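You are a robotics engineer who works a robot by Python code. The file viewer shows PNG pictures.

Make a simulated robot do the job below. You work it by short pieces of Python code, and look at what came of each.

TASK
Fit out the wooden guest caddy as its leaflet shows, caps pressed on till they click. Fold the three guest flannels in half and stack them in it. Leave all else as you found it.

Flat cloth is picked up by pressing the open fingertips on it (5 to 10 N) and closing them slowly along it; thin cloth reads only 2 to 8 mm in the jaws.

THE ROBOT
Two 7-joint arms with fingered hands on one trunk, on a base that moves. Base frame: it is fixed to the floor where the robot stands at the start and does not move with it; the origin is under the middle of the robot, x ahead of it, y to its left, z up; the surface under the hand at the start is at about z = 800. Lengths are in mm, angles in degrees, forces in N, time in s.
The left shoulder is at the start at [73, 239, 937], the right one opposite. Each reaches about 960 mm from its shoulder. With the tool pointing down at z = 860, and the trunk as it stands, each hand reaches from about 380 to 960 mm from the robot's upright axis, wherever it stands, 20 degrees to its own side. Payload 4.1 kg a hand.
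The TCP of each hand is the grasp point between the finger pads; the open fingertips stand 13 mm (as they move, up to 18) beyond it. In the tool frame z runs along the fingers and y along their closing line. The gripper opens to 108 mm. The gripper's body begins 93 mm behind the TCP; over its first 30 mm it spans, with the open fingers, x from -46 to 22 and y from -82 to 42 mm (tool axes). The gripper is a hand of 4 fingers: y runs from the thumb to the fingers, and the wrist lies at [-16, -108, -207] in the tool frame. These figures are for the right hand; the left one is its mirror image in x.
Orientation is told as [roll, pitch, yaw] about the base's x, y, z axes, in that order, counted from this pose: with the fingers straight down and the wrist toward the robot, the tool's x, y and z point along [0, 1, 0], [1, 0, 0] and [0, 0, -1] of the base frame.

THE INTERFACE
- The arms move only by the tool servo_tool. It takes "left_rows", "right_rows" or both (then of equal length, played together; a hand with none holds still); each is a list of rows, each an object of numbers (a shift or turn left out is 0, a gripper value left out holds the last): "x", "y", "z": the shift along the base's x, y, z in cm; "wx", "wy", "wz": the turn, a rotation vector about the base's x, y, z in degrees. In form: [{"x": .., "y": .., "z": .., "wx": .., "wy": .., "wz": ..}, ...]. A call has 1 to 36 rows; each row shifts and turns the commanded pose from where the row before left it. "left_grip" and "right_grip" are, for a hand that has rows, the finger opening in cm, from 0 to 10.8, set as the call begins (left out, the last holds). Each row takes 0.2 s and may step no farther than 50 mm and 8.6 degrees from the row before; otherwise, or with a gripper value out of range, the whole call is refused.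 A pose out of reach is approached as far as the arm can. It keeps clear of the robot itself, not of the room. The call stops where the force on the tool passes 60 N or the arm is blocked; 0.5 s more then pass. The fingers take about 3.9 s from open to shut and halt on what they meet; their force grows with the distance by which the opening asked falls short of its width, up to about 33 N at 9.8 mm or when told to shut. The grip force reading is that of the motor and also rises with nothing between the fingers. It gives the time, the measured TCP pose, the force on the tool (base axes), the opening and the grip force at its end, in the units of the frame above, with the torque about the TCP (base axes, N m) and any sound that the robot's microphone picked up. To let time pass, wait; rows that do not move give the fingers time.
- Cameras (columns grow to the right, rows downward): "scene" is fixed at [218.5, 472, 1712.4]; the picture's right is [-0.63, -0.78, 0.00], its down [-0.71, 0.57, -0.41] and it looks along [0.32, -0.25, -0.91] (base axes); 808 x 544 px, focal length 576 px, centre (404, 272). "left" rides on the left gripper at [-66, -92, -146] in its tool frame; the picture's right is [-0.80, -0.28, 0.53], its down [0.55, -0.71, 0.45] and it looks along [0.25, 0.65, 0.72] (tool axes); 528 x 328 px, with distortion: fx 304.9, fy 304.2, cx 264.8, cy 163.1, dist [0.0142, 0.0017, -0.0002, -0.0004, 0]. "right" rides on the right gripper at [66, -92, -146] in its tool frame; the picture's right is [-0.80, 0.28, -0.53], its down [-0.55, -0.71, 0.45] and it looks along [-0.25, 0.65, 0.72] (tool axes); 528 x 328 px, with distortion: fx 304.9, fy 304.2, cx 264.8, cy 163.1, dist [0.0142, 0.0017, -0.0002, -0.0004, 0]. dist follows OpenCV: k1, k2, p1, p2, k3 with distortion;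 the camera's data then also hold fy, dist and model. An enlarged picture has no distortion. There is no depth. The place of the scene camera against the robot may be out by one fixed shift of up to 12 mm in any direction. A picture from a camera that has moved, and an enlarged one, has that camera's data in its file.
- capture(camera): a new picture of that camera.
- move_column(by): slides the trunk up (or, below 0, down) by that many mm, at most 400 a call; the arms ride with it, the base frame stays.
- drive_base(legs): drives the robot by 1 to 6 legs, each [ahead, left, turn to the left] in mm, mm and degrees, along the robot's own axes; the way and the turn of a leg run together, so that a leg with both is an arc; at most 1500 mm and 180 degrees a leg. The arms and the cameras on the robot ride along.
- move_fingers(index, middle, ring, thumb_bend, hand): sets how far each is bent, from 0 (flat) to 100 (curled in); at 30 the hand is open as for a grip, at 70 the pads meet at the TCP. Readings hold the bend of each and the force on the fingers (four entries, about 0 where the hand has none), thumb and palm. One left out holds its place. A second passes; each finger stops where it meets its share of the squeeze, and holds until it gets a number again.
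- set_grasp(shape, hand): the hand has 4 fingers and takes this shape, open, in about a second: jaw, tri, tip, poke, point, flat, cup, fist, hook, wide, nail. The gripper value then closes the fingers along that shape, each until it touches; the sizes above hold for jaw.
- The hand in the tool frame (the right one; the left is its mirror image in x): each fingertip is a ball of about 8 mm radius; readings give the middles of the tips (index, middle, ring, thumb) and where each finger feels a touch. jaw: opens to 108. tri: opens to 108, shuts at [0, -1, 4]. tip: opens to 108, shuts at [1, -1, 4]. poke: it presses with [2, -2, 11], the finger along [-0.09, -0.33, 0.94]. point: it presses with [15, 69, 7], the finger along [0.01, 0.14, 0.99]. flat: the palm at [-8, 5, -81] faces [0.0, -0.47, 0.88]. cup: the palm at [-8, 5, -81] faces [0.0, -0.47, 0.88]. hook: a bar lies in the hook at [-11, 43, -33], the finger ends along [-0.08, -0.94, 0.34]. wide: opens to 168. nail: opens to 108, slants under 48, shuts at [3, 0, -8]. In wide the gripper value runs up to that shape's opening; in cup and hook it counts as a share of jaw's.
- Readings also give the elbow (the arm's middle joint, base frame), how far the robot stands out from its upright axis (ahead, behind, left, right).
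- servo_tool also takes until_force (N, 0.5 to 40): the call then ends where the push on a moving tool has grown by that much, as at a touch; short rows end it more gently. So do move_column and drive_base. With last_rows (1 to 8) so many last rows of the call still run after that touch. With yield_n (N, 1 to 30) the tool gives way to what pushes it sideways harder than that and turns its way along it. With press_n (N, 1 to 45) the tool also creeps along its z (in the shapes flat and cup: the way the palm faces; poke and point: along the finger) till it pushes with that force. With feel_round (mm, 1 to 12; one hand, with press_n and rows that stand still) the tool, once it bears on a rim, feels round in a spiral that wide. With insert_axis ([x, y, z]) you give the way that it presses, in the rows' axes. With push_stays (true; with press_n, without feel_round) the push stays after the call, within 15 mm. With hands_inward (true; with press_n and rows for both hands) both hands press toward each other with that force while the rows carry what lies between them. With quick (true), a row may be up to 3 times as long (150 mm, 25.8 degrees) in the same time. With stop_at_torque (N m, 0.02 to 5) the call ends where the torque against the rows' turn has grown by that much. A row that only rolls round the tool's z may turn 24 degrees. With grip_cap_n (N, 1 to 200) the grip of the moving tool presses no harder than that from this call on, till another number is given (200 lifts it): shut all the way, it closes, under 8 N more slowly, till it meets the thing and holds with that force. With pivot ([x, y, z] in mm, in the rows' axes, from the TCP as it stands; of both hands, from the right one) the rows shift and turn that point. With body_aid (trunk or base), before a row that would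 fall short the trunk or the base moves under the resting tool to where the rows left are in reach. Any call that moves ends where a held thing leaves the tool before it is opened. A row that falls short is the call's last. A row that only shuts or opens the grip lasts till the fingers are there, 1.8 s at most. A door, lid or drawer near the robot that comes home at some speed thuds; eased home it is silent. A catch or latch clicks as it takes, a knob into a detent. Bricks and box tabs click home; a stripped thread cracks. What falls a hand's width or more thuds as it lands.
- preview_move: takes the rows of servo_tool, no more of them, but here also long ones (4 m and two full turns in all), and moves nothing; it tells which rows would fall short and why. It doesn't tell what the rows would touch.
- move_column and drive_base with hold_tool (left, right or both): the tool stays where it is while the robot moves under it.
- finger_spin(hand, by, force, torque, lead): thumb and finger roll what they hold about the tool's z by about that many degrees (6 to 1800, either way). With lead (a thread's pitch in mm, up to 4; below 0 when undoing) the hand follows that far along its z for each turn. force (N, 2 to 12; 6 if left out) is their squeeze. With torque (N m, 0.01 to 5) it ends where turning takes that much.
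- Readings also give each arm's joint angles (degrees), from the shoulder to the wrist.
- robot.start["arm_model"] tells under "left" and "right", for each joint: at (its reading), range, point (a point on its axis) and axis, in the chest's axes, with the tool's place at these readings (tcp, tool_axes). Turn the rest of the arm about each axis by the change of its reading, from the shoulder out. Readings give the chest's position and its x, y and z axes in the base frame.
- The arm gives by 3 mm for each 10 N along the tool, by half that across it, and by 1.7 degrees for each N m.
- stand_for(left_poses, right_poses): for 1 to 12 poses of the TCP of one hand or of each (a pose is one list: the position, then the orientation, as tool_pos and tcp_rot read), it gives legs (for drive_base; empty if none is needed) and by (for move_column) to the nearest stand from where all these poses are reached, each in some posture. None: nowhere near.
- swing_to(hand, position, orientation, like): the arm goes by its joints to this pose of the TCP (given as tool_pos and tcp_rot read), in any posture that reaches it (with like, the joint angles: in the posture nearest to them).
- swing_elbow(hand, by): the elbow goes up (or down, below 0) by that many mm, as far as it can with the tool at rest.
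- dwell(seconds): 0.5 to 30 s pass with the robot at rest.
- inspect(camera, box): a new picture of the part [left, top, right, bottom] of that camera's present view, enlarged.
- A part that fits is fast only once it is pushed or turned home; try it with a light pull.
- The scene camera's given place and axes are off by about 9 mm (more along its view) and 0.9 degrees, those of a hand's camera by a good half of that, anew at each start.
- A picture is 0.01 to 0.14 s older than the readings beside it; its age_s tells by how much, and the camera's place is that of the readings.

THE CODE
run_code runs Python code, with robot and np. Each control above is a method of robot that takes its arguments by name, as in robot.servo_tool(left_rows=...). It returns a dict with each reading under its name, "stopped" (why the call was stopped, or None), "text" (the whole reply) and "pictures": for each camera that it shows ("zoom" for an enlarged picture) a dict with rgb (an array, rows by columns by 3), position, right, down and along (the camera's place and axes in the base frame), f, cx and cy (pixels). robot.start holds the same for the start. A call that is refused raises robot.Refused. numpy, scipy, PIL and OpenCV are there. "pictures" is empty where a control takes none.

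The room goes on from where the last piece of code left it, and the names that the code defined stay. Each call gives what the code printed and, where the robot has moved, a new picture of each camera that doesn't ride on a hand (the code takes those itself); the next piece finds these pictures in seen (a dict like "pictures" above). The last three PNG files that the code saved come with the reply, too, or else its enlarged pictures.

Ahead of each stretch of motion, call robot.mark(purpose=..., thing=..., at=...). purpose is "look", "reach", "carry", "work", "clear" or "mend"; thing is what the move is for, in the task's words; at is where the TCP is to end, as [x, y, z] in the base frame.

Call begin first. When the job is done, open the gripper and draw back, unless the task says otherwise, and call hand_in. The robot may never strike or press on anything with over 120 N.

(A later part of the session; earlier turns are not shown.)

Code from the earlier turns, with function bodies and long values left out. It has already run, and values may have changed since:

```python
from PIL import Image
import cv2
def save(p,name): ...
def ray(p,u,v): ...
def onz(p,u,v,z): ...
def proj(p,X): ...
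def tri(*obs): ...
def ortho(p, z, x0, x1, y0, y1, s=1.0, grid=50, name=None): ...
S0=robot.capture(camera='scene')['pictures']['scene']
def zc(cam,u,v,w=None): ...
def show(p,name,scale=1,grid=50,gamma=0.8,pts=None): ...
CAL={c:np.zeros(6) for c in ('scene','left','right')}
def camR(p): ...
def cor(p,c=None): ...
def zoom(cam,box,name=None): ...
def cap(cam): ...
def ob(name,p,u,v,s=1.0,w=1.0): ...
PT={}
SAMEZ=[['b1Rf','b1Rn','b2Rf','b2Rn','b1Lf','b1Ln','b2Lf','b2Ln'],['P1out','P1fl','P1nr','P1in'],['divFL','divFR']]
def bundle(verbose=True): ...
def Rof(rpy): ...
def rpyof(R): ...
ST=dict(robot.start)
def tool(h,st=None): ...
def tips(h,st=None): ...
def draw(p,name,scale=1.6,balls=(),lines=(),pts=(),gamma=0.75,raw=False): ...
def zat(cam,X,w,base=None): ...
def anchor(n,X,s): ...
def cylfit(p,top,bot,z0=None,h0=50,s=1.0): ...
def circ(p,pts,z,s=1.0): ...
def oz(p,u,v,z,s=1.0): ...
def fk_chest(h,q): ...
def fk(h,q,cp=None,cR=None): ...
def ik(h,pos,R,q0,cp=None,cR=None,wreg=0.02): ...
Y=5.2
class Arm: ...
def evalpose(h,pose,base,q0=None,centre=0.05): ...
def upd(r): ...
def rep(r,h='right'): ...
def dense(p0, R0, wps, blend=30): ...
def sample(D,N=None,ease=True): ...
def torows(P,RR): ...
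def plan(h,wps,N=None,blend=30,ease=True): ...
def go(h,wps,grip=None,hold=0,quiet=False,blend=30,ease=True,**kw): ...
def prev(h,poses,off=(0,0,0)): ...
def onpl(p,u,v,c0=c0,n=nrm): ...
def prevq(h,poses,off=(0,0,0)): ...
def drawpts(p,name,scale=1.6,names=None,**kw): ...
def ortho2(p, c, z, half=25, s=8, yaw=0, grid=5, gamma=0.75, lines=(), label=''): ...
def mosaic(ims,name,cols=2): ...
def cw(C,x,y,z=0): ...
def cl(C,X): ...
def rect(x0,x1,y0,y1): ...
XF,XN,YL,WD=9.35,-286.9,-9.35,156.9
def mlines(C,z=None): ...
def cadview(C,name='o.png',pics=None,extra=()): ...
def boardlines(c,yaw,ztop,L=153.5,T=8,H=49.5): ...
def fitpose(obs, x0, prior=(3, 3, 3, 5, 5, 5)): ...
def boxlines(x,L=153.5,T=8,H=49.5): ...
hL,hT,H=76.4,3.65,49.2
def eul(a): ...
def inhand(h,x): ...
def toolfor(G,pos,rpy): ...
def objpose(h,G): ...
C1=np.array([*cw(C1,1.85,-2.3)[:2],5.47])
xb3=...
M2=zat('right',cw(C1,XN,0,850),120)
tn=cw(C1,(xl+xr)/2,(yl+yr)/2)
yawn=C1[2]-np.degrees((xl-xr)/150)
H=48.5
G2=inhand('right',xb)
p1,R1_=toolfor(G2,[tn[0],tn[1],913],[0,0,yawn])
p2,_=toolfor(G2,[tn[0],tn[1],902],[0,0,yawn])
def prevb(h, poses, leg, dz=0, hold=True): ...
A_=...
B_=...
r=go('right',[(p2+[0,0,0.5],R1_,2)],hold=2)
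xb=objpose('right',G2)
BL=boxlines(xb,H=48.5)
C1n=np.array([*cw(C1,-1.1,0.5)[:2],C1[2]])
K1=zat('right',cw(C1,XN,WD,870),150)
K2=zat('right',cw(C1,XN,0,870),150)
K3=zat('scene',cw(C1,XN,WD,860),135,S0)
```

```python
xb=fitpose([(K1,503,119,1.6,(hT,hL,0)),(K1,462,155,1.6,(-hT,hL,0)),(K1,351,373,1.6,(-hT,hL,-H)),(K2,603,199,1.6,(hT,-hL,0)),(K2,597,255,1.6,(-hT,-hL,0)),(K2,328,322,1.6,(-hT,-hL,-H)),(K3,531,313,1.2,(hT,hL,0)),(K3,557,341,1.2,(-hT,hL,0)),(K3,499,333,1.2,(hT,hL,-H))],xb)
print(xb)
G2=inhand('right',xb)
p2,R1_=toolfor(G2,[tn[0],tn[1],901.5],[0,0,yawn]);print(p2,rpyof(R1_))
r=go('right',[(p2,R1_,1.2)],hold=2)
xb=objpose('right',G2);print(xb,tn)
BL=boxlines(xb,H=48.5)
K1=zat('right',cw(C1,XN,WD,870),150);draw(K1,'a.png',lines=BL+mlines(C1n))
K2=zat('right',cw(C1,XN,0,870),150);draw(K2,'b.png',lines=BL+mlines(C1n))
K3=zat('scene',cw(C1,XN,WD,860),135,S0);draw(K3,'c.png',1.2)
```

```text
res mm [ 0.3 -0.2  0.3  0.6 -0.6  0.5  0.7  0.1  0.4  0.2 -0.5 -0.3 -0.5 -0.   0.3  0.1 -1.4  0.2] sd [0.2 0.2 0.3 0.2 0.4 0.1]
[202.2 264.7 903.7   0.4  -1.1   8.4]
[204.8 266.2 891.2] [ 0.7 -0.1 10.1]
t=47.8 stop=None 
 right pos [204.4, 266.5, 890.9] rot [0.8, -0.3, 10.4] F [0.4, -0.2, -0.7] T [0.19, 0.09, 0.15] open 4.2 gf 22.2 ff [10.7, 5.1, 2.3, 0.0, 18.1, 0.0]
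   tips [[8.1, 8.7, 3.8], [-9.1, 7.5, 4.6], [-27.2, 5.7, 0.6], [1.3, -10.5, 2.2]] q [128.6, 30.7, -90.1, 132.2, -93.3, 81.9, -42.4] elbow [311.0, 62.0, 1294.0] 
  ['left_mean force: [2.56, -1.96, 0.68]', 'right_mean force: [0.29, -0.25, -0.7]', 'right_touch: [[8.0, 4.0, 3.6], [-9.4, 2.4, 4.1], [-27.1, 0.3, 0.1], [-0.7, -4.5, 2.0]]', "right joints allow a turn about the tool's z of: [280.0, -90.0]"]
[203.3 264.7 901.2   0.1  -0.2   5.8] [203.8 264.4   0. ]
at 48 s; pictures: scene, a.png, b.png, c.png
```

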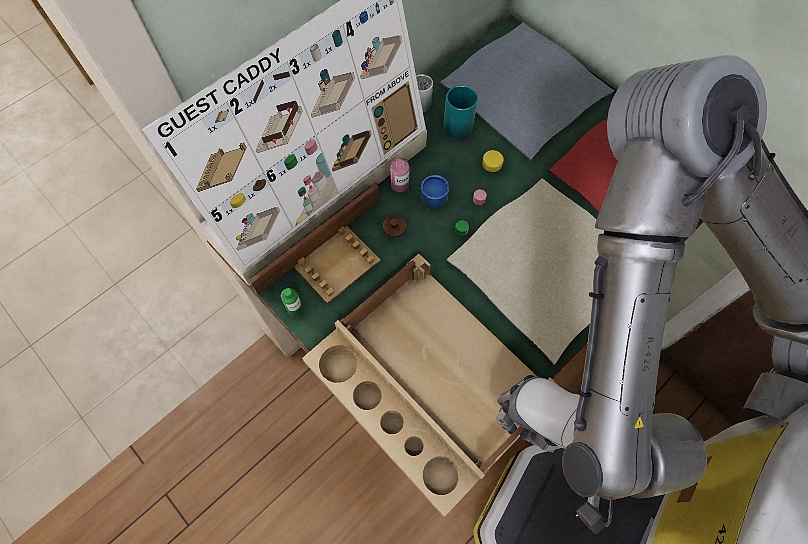

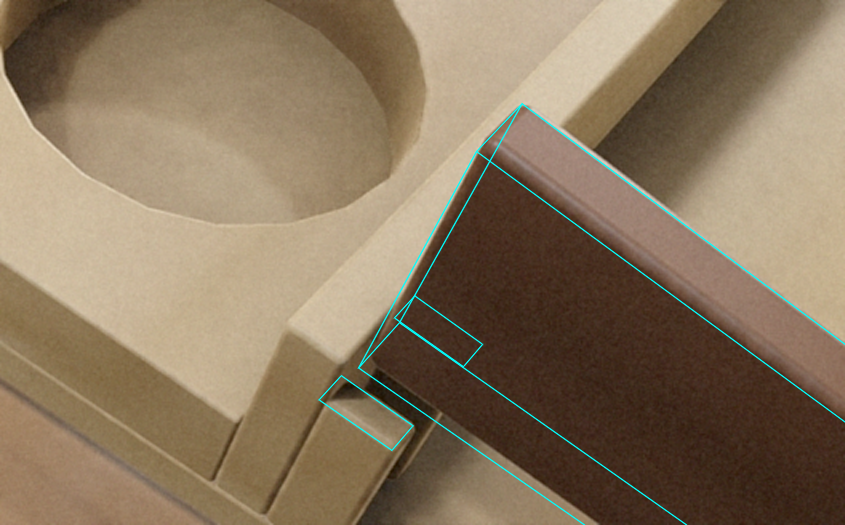

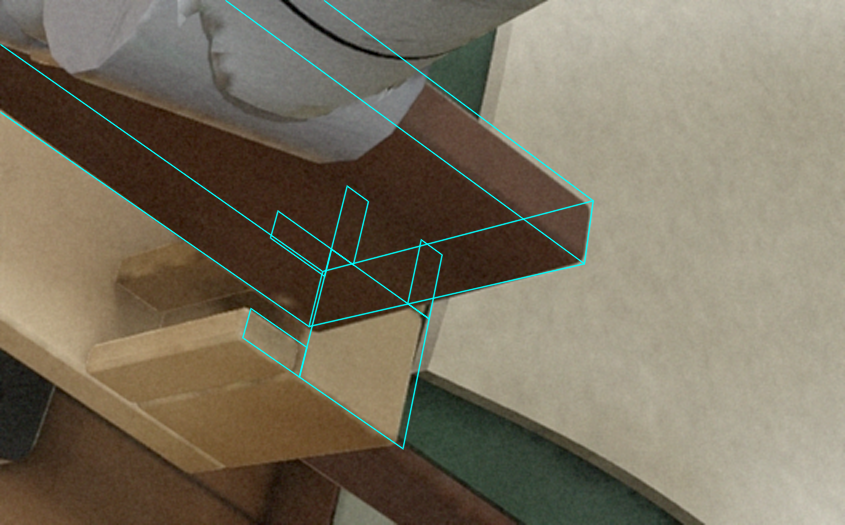

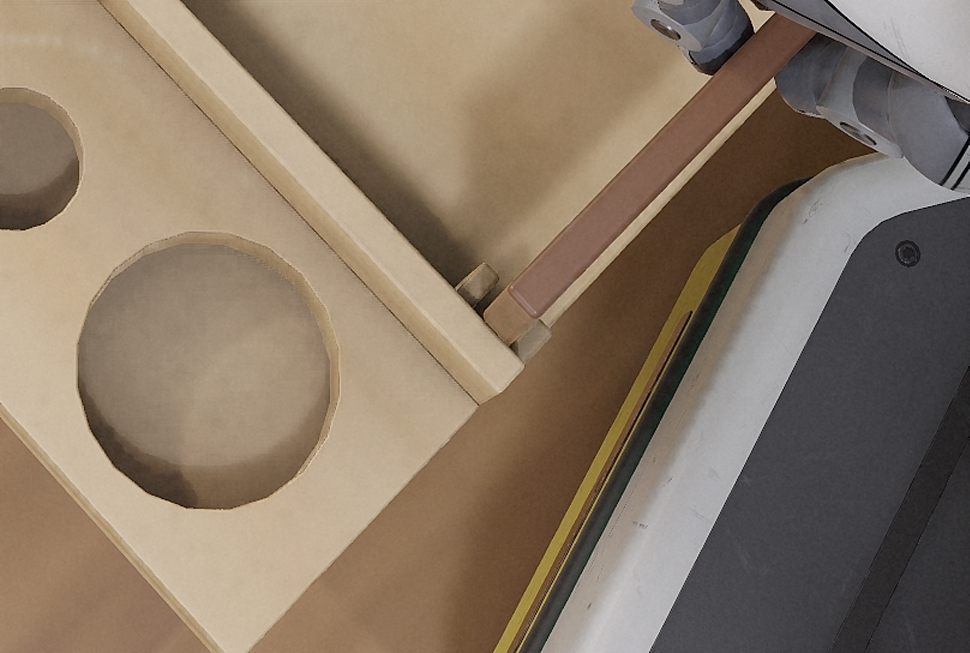

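```python
t,R=tool('right')
r=go('right',[(t+[0.5,0.2,-5],R1_,2.5,0),(t+[0.5,0.2,-42],R1_,5)],until_force=6)
xb=objpose('right',G2);print(xb)
R2=cap('right');draw(R2,'r.png',lines=boxlines(xb)+mlines(C1n))
```

```text
t=50.5 stop=None 
 right pos [204.8, 266.6, 849.1] rot [0.4, 0.1, 9.9] F [-0.6, -0.9, 0.5] T [0.1, -0.05, -0.07] open 3.8 gf 21.7 ff [11.4, 5.2, 2.8, 0.0, 19.1, 0.1]
   tips [[9.4, 9.0, 3.9], [-9.9, 8.0, 3.7], [-27.4, 5.8, 0.2], [1.6, -10.4, 3.1]] q [125.0, 25.8, -93.2, 132.5, -98.3, 81.9, -36.9] elbow [320.0, 93.0, 1266.0] 
  ['right_touch: [[8.7, 3.6, 3.8], [-8.9, 1.5, 3.9], [-26.5, 0.7, 0.0], [-0.2, -4.1, 2.4]]', "right joints allow a turn about the tool's z of: [280.0, -90.0]"]
[203.8 264.8 859.4  -0.3   0.1   5.3]
at 50 s; pictures: scene, r.png
```

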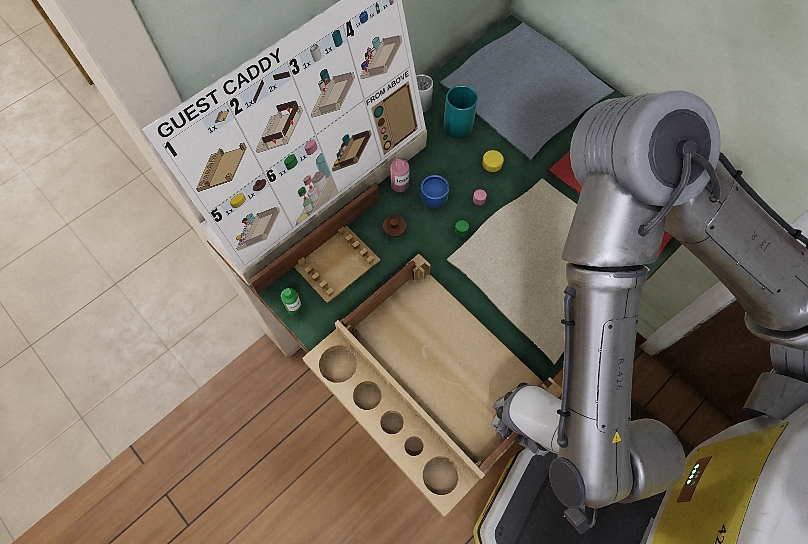

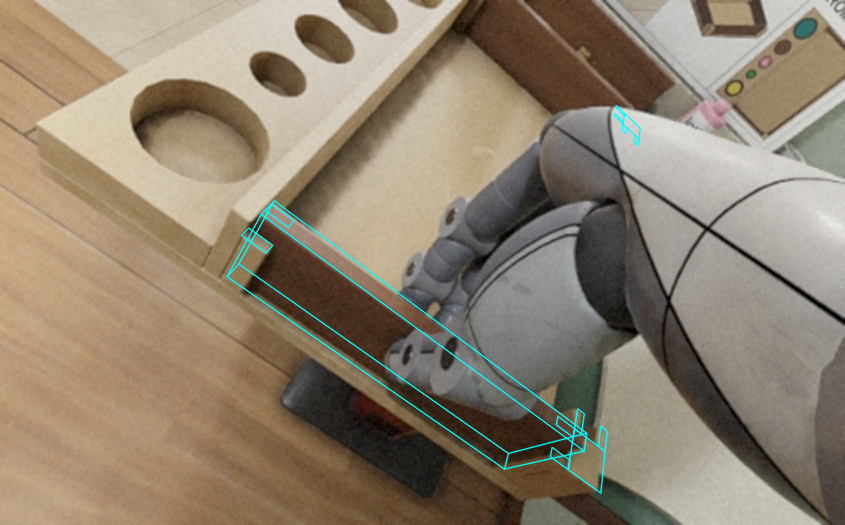

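```python
T1=zc('scene',450,110,135);show(T1,'a.png',1.2)
T2=zc('scene',455,185,135);show(T2,'b.png',1.2)
t,R=tool('right')
robot.mark(purpose='clear',thing='second short side board',at=[t[0],t[1],890])
r=go('right',[(t+[0,0,-0.8],None,1)],grip=17,hold=4,quiet=True)
robot.mark(purpose='reach',thing='long side board',at=[651,309,843])
r=go('right',[([t[0],t[1],897],None,16,18),([645,309,897],[0,-12,6],45,20),([653,309,876],None,10)])
J1=zc('right',110,100,200);draw(J1,'c.png',lines=boxlines(xb3,274),balls=[(X,8) for X in tips('right')])
```

```text
t=56.1 stop=None 
 right pos [652.7, 309.1, 875.4] rot [0.1, -12.0, 6.1] F [-1.8, -0.7, -0.1] T [0.34, -0.22, 0.16] open 17.6 gf 0.0 ff [0.0, 1.2, 0.0, 0.1, 0.0, 0.1]
   tips [[9.6, 15.9, 4.4], [-10.0, 16.1, 4.0], [-27.2, 17.8, 0.1], [-0.3, -16.8, 3.4]] q [108.1, 40.7, -104.9, 75.5, -111.9, 58.1, -96.3] elbow [398.0, -16.0, 1181.0] 
  ['right_touch: [-, [-9.0, 55.1, -29.3], -, -]', "right joints allow a turn about the tool's z of: [90.0, -40.0]"]
at 56 s; pictures: scene, a.png, b.png, c.png
```

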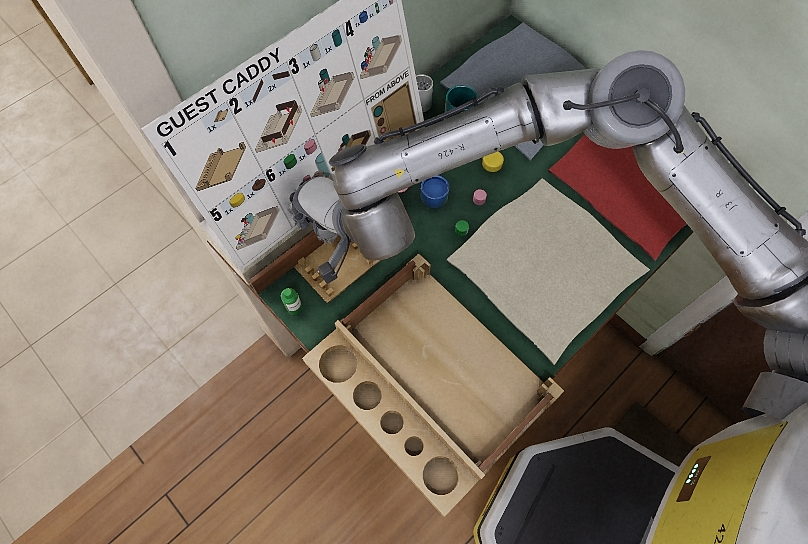

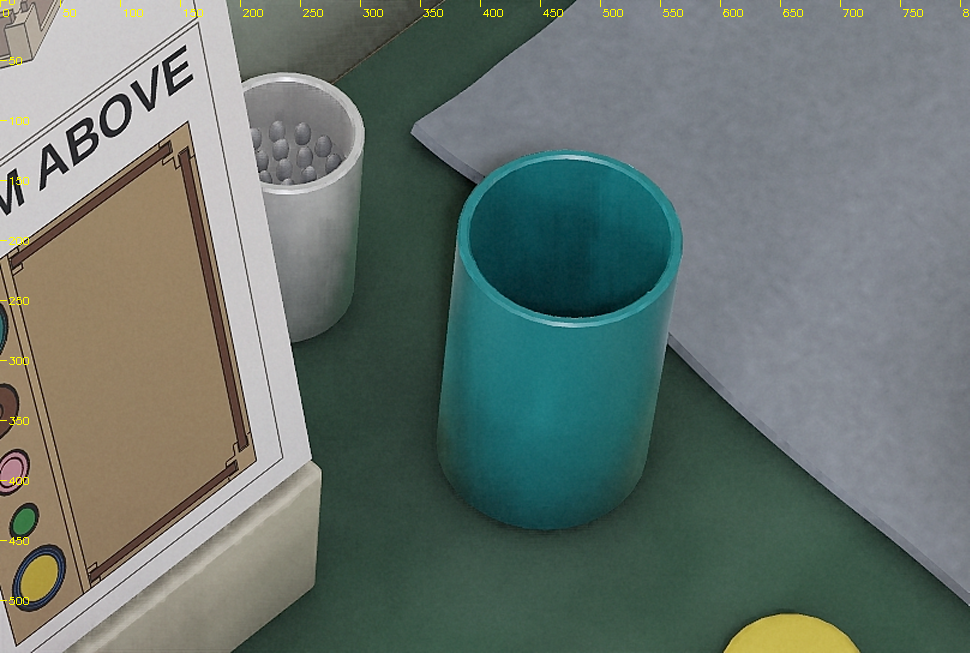

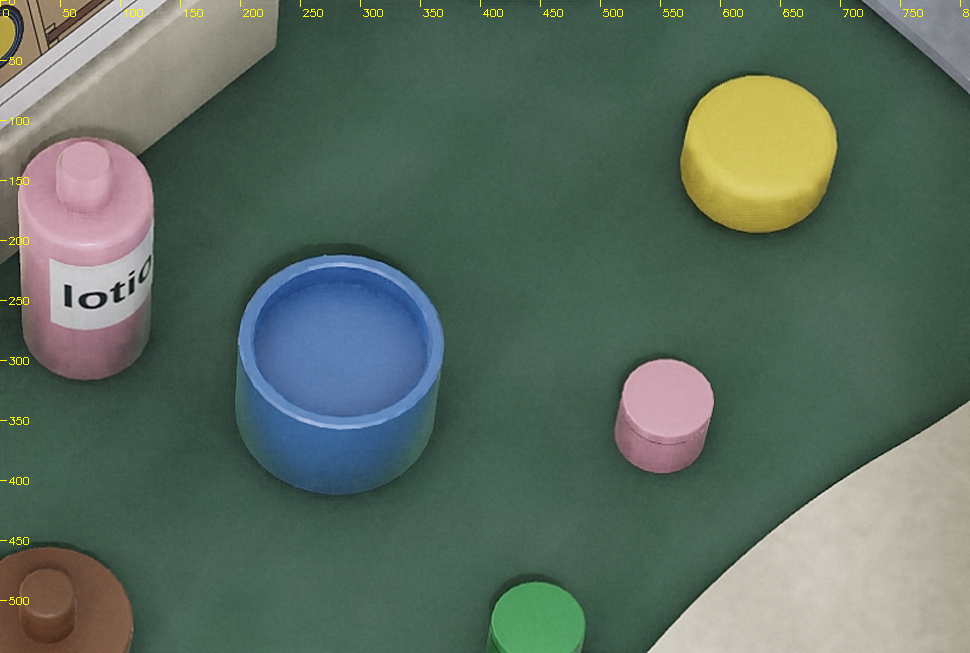

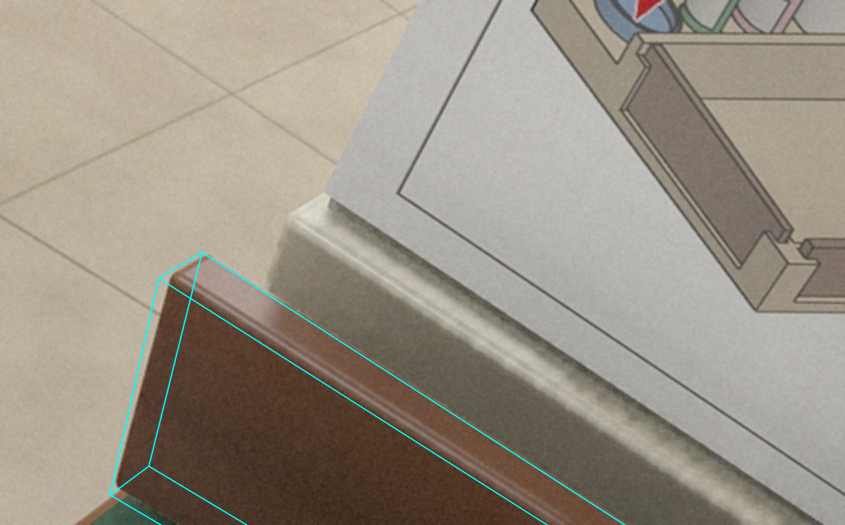

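```python
r=go('right',[([651,309,872],[0,-27,6],4,2),([653,309,866],None,4)])
S2=cap('scene')
a=zc('scene',190,190,200);b=S0
im=np.hstack([cv2.resize(S0['rgb'][100:300,120:320],None,fx=3,fy=3,interpolation=cv2.INTER_CUBIC),cv2.resize(S2['rgb'][100:300,120:320],None,fx=3,fy=3,interpolation=cv2.INTER_CUBIC)]);Image.fromarray(im).save('a.png')
g0=cv2.cvtColor(S0['rgb'][110:240,140:260],cv2.COLOR_RGB2GRAY).astype(np.float32);g1=cv2.cvtColor(S2['rgb'][110:240,140:260],cv2.COLOR_RGB2GRAY).astype(np.float32);print(cv2.phaseCorrelate(g0,g1))
R2=cap('right');draw(R2,'r.png',lines=boxlines(xb3,274),balls=[(X,8) for X in tips('right')])
```

```text
t=57.7 stop=None 
 right pos [653.0, 309.2, 865.4] rot [0.1, -26.8, 6.0] F [0.0, 0.4, 0.7] T [0.19, 0.31, 0.04] open 18.2 gf 0.0 ff [0.0, 0.0, 0.1, 0.0, 0.0, 0.0]
   tips [[9.6, 15.9, 4.4], [-9.5, 16.9, 4.4], [-27.2, 17.8, 0.1], [-0.3, -16.8, 3.4]] q [109.4, 38.6, -109.0, 86.3, -133.6, 63.6, -73.8] elbow [395.0, -2.0, 1184.0] 
  ["right joints allow a turn about the tool's z of: [130.0, -60.0]"]
((-0.7723114732412597, -0.4167215921419114), 1.0454898565786857)
at 58 s; pictures: scene, a.png, r.png
```

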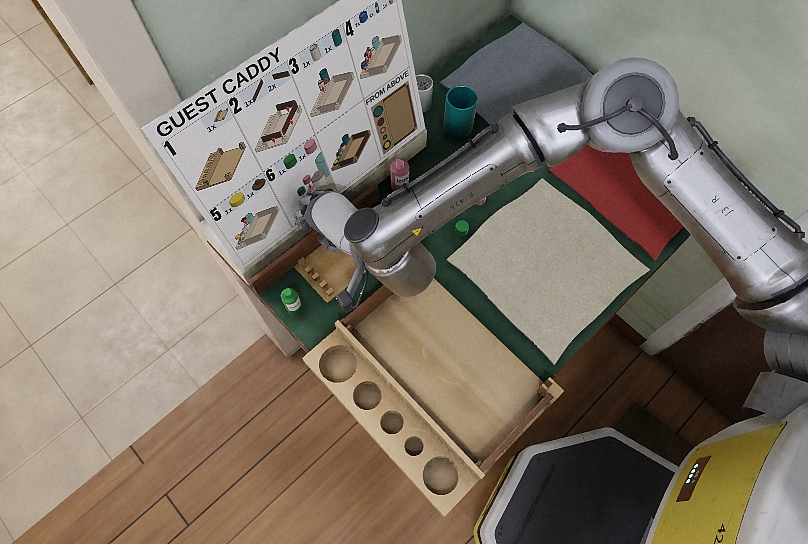

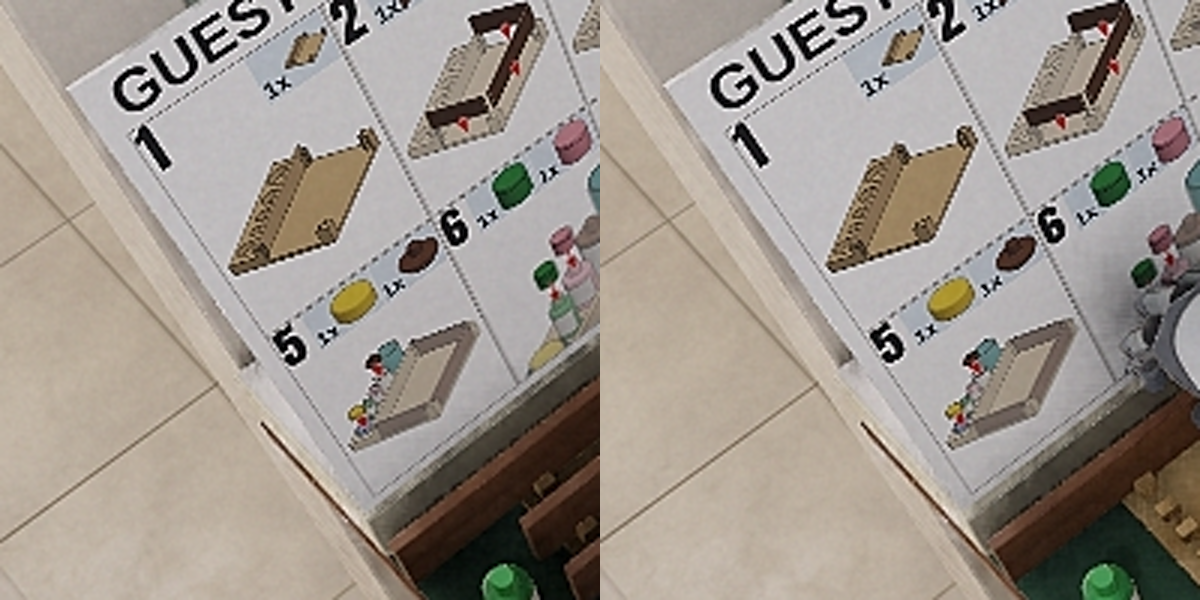

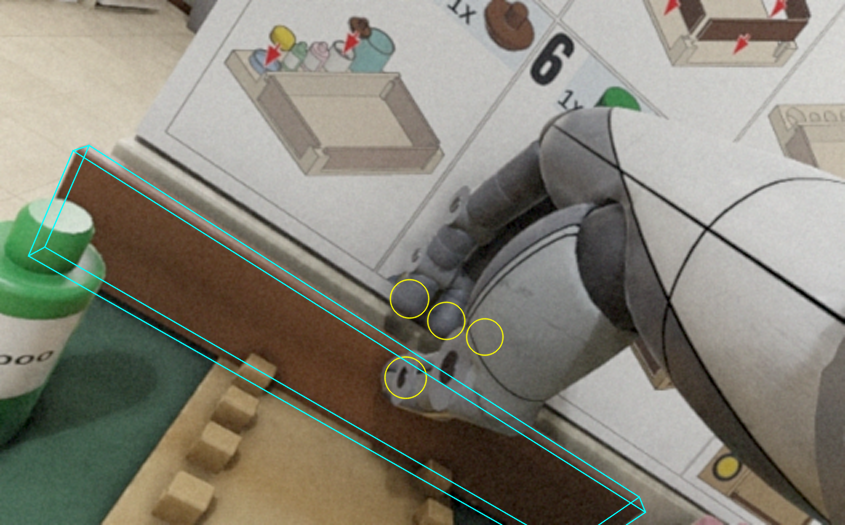

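```python
r=go('right',[([653.3,309.2,853],[0,-27,6],5,3),([650.5,309,842.5],None,4)],until_force=6)
if max(r['right_finger forces'])<1.5:
    r=upd(robot.servo_tool(right_rows=[dict(x=0)]*3,right_grip=0,grip_cap_n=22));rep(r)
R2=cap('right');draw(R2,'r.png',lines=boxlines(xb3,274))
```

```text
t=59.4 stop=None 
 right pos [651.2, 309.0, 842.7] rot [0.0, -27.4, 6.1] F [0.5, 0.2, 0.6] T [0.11, 0.22, 0.08] open 18.2 gf 0.1 ff [0.0, 0.2, 0.0, 0.1, 0.1, 0.1]
   tips [[9.6, 15.9, 4.4], [-9.5, 16.9, 4.4], [-27.2, 17.8, 0.1], [-0.3, -16.8, 3.4]] q [107.6, 37.4, -109.5, 86.9, -136.6, 64.5, -70.8] elbow [399.0, 3.0, 1171.0] 
  ["right joints allow a turn about the tool's z of: [130.0, -120.0]"]
t=61.3 stop=None 
 right pos [651.1, 308.6, 842.8] rot [0.0, -27.3, 6.1] F [-0.1, 0.5, -0.1] T [-0.06, 0.21, -0.13] open 3.5 gf 22.6 ff [12.1, 4.9, 3.3, 0.1, 21.0, 0.0]
   tips [[9.0, 6.3, 4.4], [-8.7, 8.1, 3.9], [-27.6, 8.0, 0.1], [0.5, -12.1, 3.5]] q [107.6, 37.4, -109.5, 86.9, -136.5, 64.5, -70.9] elbow [399.0, 3.0, 1171.0] 
  ['left_mean force: [0.49, -1.88, 2.77]', 'right_mean force: [0.52, 0.55, 0.37]', 'right_touch: [[10.0, 3.4, 3.0], [-8.5, 1.7, 2.0], [-27.7, 3.4, -0.8], [0.4, -6.2, 4.0]]', "right joints allow a turn about the tool's z of: [130.0, -120.0]"]
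at 61 s; pictures: scene, r.png
```

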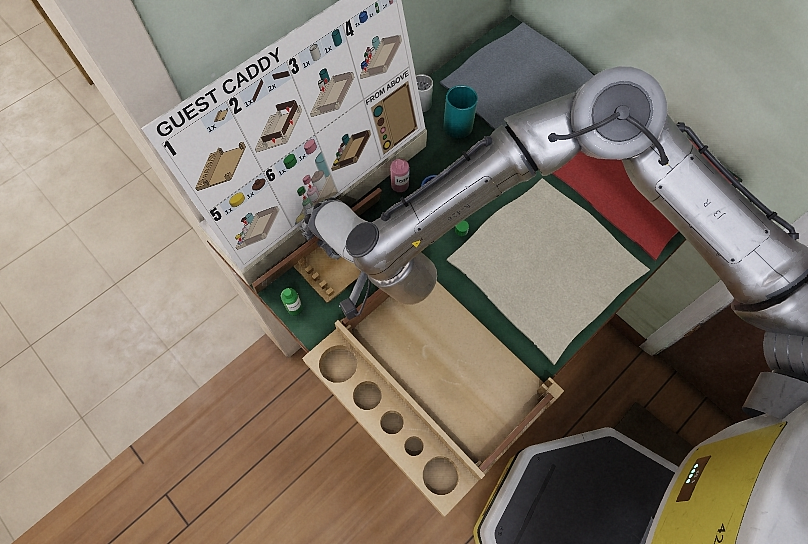

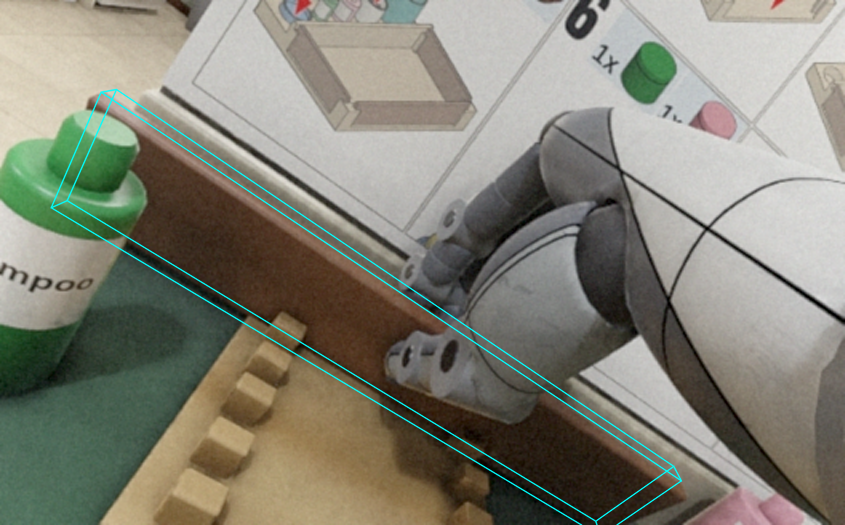

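```python
tl=cw(C1,-139.3,YL+0.3);print(tl)
robot.mark(purpose='carry',thing='long side board',at=[tl[0],tl[1],849])
r=go('right',[([648,308.6,858],[0,-26,7],7,6),([632,307,885],[0,-20,9],15,15),([612,305,930],[0,-10,8],20,20),([tl[0],tl[1],925],[0,0,-80],28,12),([tl[0],tl[1],913],None,6)],hold=1)
t,R=tool('right')
xb=np.array([t[0],t[1],t[2]+10,0,0,-84.5]);BL=boxlines(xb,274)
R2=cap('right');draw(R2,'r.png',lines=BL+mlines(C1))
K3=zat('scene',xb[:3],300,S0);draw(K3,'c.png',1.2,lines=BL+mlines(C1))
```

```text
[360.2 190.9   0. ]
t=66.6 stop=None 
 right pos [359.8, 190.5, 913.2] rot [-0.3, 0.2, -80.2] F [0.5, 0.8, -1.6] T [-0.09, 0.24, -0.1] open 3.2 gf 21.6 ff [11.4, 4.2, 2.8, 0.0, 18.3, 0.0]
   tips [[8.1, 7.3, 3.8], [-10.1, 7.0, 3.9], [-26.2, 5.6, 1.1], [0.5, -12.1, 3.5]] q [123.1, 40.9, -111.0, 102.3, -62.0, 98.5, -10.7] elbow [352.0, -8.0, 1266.0] 
  ['right_touch: [[9.9, 2.6, 2.8], [-9.4, 1.2, 3.0], [-26.7, 1.2, -0.5], [0.7, -6.0, 4.0]]', "right joints allow a turn about the tool's z of: [190.0, -150.0]"]
at 67 s; pictures: scene, r.png, c.png
```

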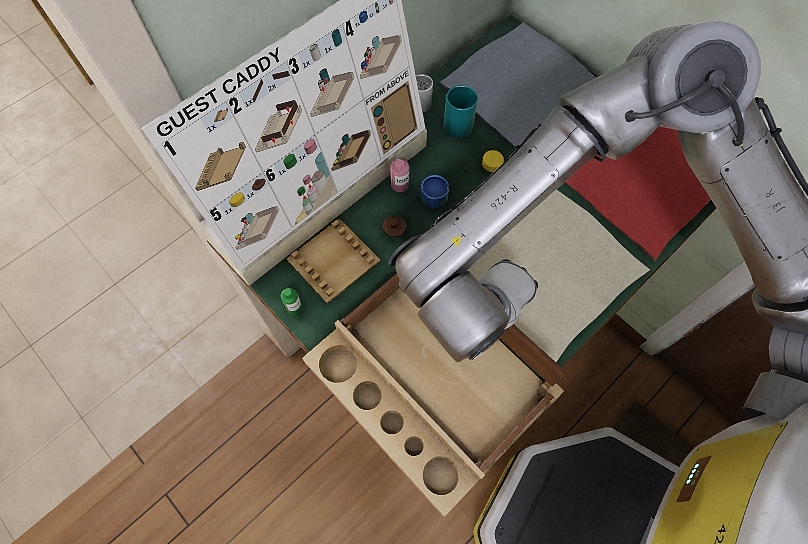

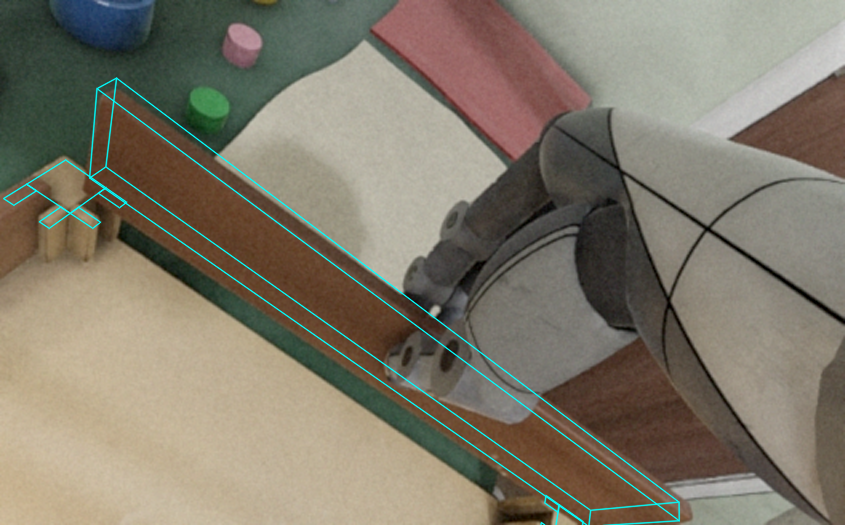

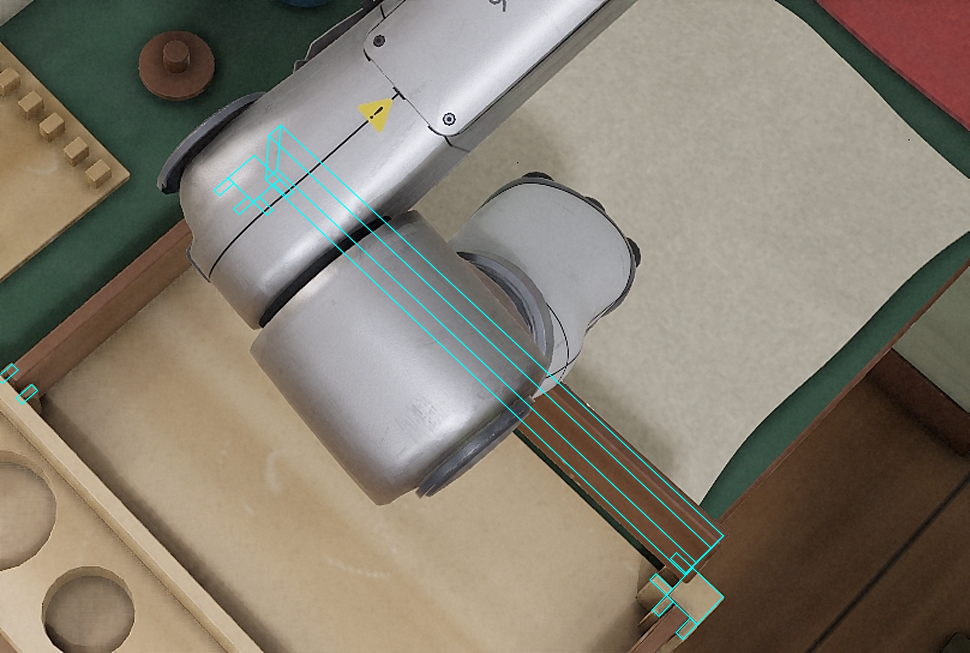

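```python
K1=zc('right',70,105,170);draw(K1,'a.png',lines=mlines(C1))
K2=zc('right',370,290,150);draw(K2,'b.png',lines=mlines(C1))
K3=zat('scene',cw(C1,-275,-9,870),135,S0);draw(K3,'c.png',1.2,lines=mlines(C1))
```

```text
at 67 s; pictures: a.png, b.png, c.png
```

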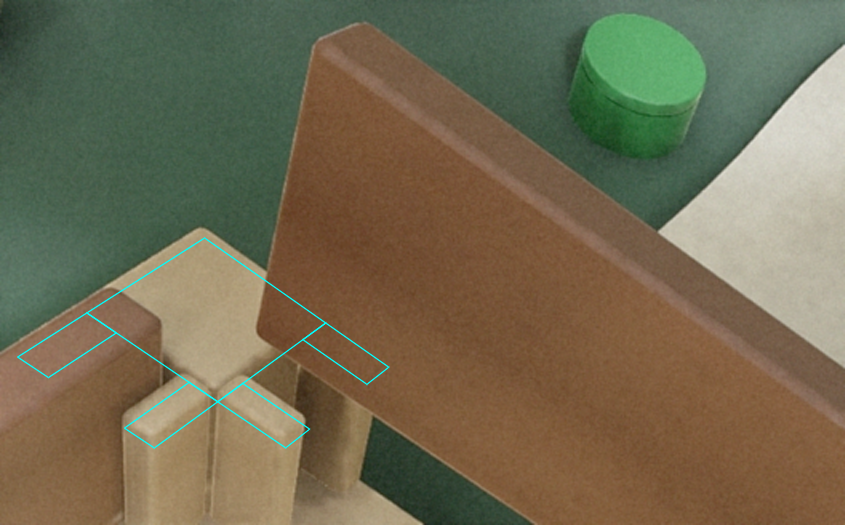

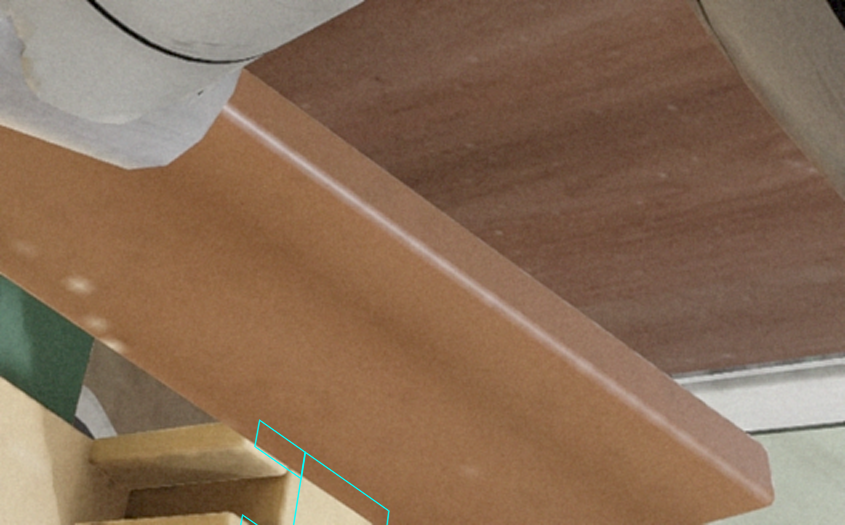

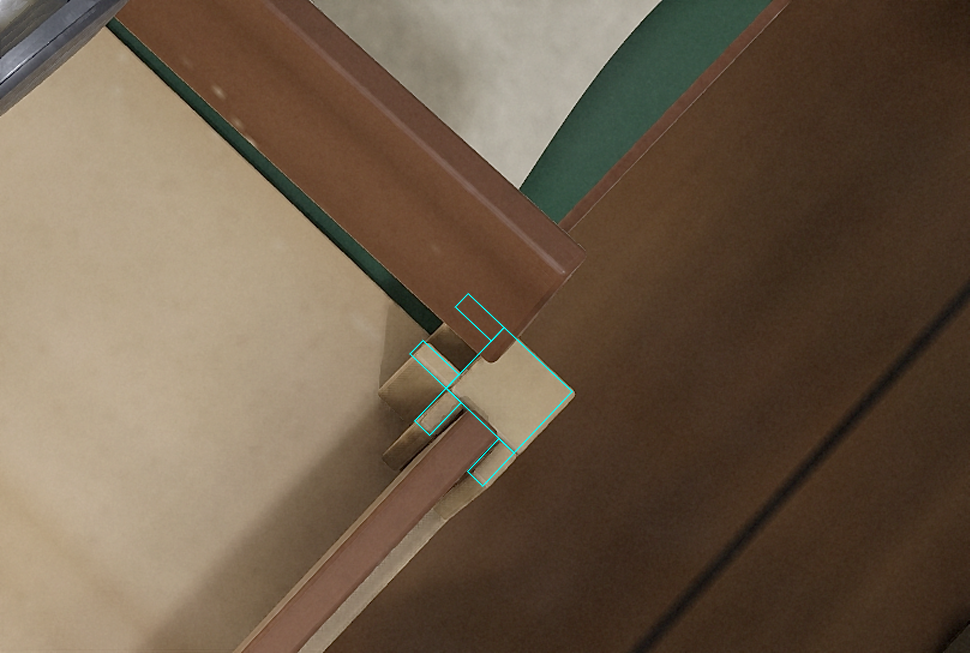

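```python
K4=zc('right',175,45,150);drawpts(K4,'a.png')
K5=zc('right',335,300,110);draw(K5,'b.png',lines=mlines(C1))
```

```text
at 67 s; pictures: a.png, b.png
```

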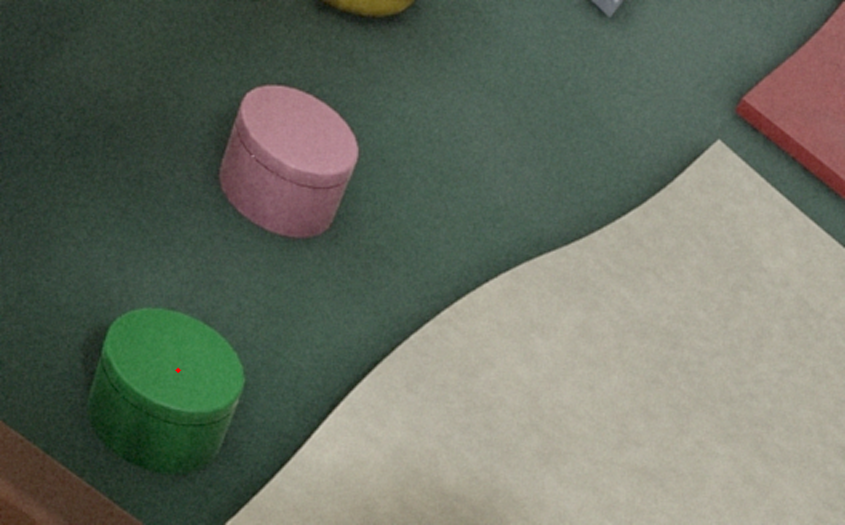

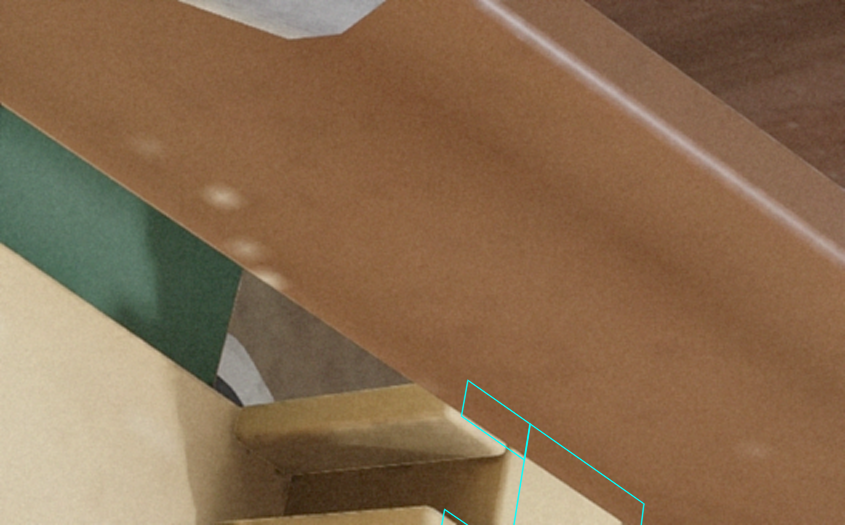

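```python
ob('gcap',K4,173,361,1.6);ob('gcap',K1,644,62,1.6);ob('pcap',K4,299,131,1.6);ob('pcap',T2,667,399,1.2);ob('gcap',T2,538,624,1.2)
ob('P2out',M2,502,429,1.6);ob('P2out',K3,576,394,1.2);SAMEZ[1].append('P2out')
bundle(False);print({c:np.round(v,2).tolist() for c,v in CAL.items()})
ZP=PT['P2out'][2];print(ZP,[ (n,PT[n]) for n in ('gcap','pcap','P2out','clothFL','b1Lf')])
Fp=np.array([cl(C1,oz(K1,*uv,ZP,1.6)) for uv in [(202,227),(216,392),(243,374),(305,419),(284,438)]]);print(Fp)
Np=np.array([cl(C1,oz(K3,*uv,ZP,1.2)) for uv in [(576,394),(449,390),(426,340),(411,355)]]+[cl(C1,oz(K5,*uv,ZP,1.6)) for uv in [(443,413),(505,455),(427,507)]]);print(Np)
for hL3 in (136.0,136.7,137.3):
    xb=fitpose([(K1,365,21,1.6,(hT,hL3,0)),(K1,314,43,1.6,(-hT,hL3,0)),(K1,256,332,1.6,(-hT,hL3,-H)),(K2,766,447,1.6,(hT,-hL3,0)),(K2,774,503,1.6,(-hT,-hL3,0)),(K3,586,256,1.2,(hT,-hL3,0)),(K3,567,276,1.2,(-hT,-hL3,0)),(K3,494,363,1.2,(-hT,-hL3,-H))],[t[0],t[1],t[2]+10,0,0,-84.5]);print(hL3,xb)
```

```text
{'scene': [11.91, 10.1, -8.0, 0.14, -0.54, -0.8], 'left': [1.84, -0.55, 0.05, 0.35, 0.26, 0.31], 'right': [1.9, 6.73, -10.08, -0.11, 0.11, 0.04]}
849.5450919447568 [('gcap', array([526.2,  89.1, 816.5])), ('pcap', array([553.9,  23.5, 818.8])), ('P2out', array([204.4, 165.7, 849.5])), ('clothFL', array([496.8, 148.8, 802.9])), ('b1Lf', array([578.7, 376.2, 854.1]))]
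[[ 19.1 -20.5]
 [  0.   -1.6]
 [ -0.1  -5.9]
 [ -9.7  -5.6]
 [-10.   -1.5]]
[[-296.9  -19.6]
 [-277.9   -1. ]
 [-267.7   -5.6]
 [-267.5   -0.9]
 [-266.5  -14. ]
 [-276.2  -14.2]
 [-266.7   -3.7]]
res mm [-0.  -0.6 -0.3 -0.1  0.5  0.8  0.1 -0.9  0.1 -0.4  0.2  0.6 -0.6  1.6 -0.4 -0.2] sd [0.3 0.2 0.3 0.2 0.5 0.1]
136.0 [356.5 191.  926.1  -1.    6.1 -84. ]
res mm [-0.2 -0.5 -0.4 -0.1  0.8  0.6  0.1 -1.   0.1 -0.5  0.2  0.5 -0.7  1.4 -0.3  0.2] sd [0.3 0.2 0.3 0.2 0.5 0.1]
136.7 [357.3 190.1 924.9  -1.6   6.4 -84.4]
res mm [-0.3 -0.4 -0.4 -0.2  1.   0.4  0.1 -1.1  0.1 -0.6  0.2  0.5 -0.7  1.3 -0.2  0.5] sd [0.3 0.3 0.3 0.2 0.5 0.1]
137.3 [358.  189.4 923.8  -2.    6.7 -84.8]
at 67 s; pictures: none, as the robot has not moved
```

```python
hL3=136.9
xb=fitpose([(K1,365,21,1.6,(hT,hL3,0)),(K1,314,43,1.6,(-hT,hL3,0)),(K1,256,332,1.6,(-hT,hL3,-H)),(K2,766,447,1.6,(hT,-hL3,0)),(K2,774,503,1.6,(-hT,-hL3,0)),(K3,586,256,1.2,(hT,-hL3,0)),(K3,567,276,1.2,(-hT,-hL3,0)),(K3,494,363,1.2,(-hT,-hL3,-H))],[t[0],t[1],t[2]+10,0,0,-84.5])
G3=inhand('right',xb);tl=cw(C1,-138.7,-10.5)
C2=np.array([*cw(C1,-0.2,-1.2)[:2],C1[2]-0.1])
p1,R1_=toolfor(G3,[tl[0],tl[1],915],[0,0,C2[2]-90]);p2,_=toolfor(G3,[tl[0],tl[1],903.5],[0,0,C2[2]-90]);print(p2,rpyof(R1_))
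r=go('right',[(p1,R1_,3.5,2),(p2,R1_,4)],hold=1)
xb=objpose('right',G3);print(xb,tl)
BL=boxlines(xb,274.4,H=48.5)
K1=zc('right',70,115,170);draw(K1,'a.png',lines=BL+mlines(C2))
K2=zc('right',385,290,170);draw(K2,'b.png',lines=BL+mlines(C2))
K3=zat('scene',cw(C1,-275,-9,870),135,S0);draw(K3,'c.png',1.2,lines=BL+mlines(C2))
```

```text
res mm [-0.2 -0.5 -0.4 -0.1  0.9  0.5  0.1 -1.1  0.1 -0.6  0.2  0.5 -0.7  1.4 -0.3  0.3] sd [0.3 0.2 0.3 0.2 0.5 0.1]
[363.7 188.9 892.3] [  0.9  -6.4 -80.4]
t=68.9 stop=None 
 right pos [363.7, 189.0, 892.4] rot [0.9, -6.4, -80.2] F [0.5, 0.7, -0.7] T [0.11, 0.16, -0.1] open 3.2 gf 22.1 ff [11.4, 4.2, 2.7, 0.1, 18.2, 0.0]
   tips [[8.1, 7.3, 3.8], [-10.1, 7.0, 3.9], [-26.2, 5.6, 1.1], [0.5, -12.1, 3.5]] q [121.9, 35.8, -113.2, 100.4, -63.5, 100.8, -8.7] elbow [354.0, 25.0, 1254.0] 
  ['right_touch: [[8.4, 3.2, 2.2], [-8.2, 1.4, 2.5], [-27.5, 0.8, -1.3], [-0.1, -5.9, 3.0]]', "right joints allow a turn about the tool's z of: [190.0, -160.0]"]
[361.  189.6 903.6  -0.   -0.  -84.4] [361.  189.5   0. ]
at 69 s; pictures: scene, a.png, b.png, c.png
```

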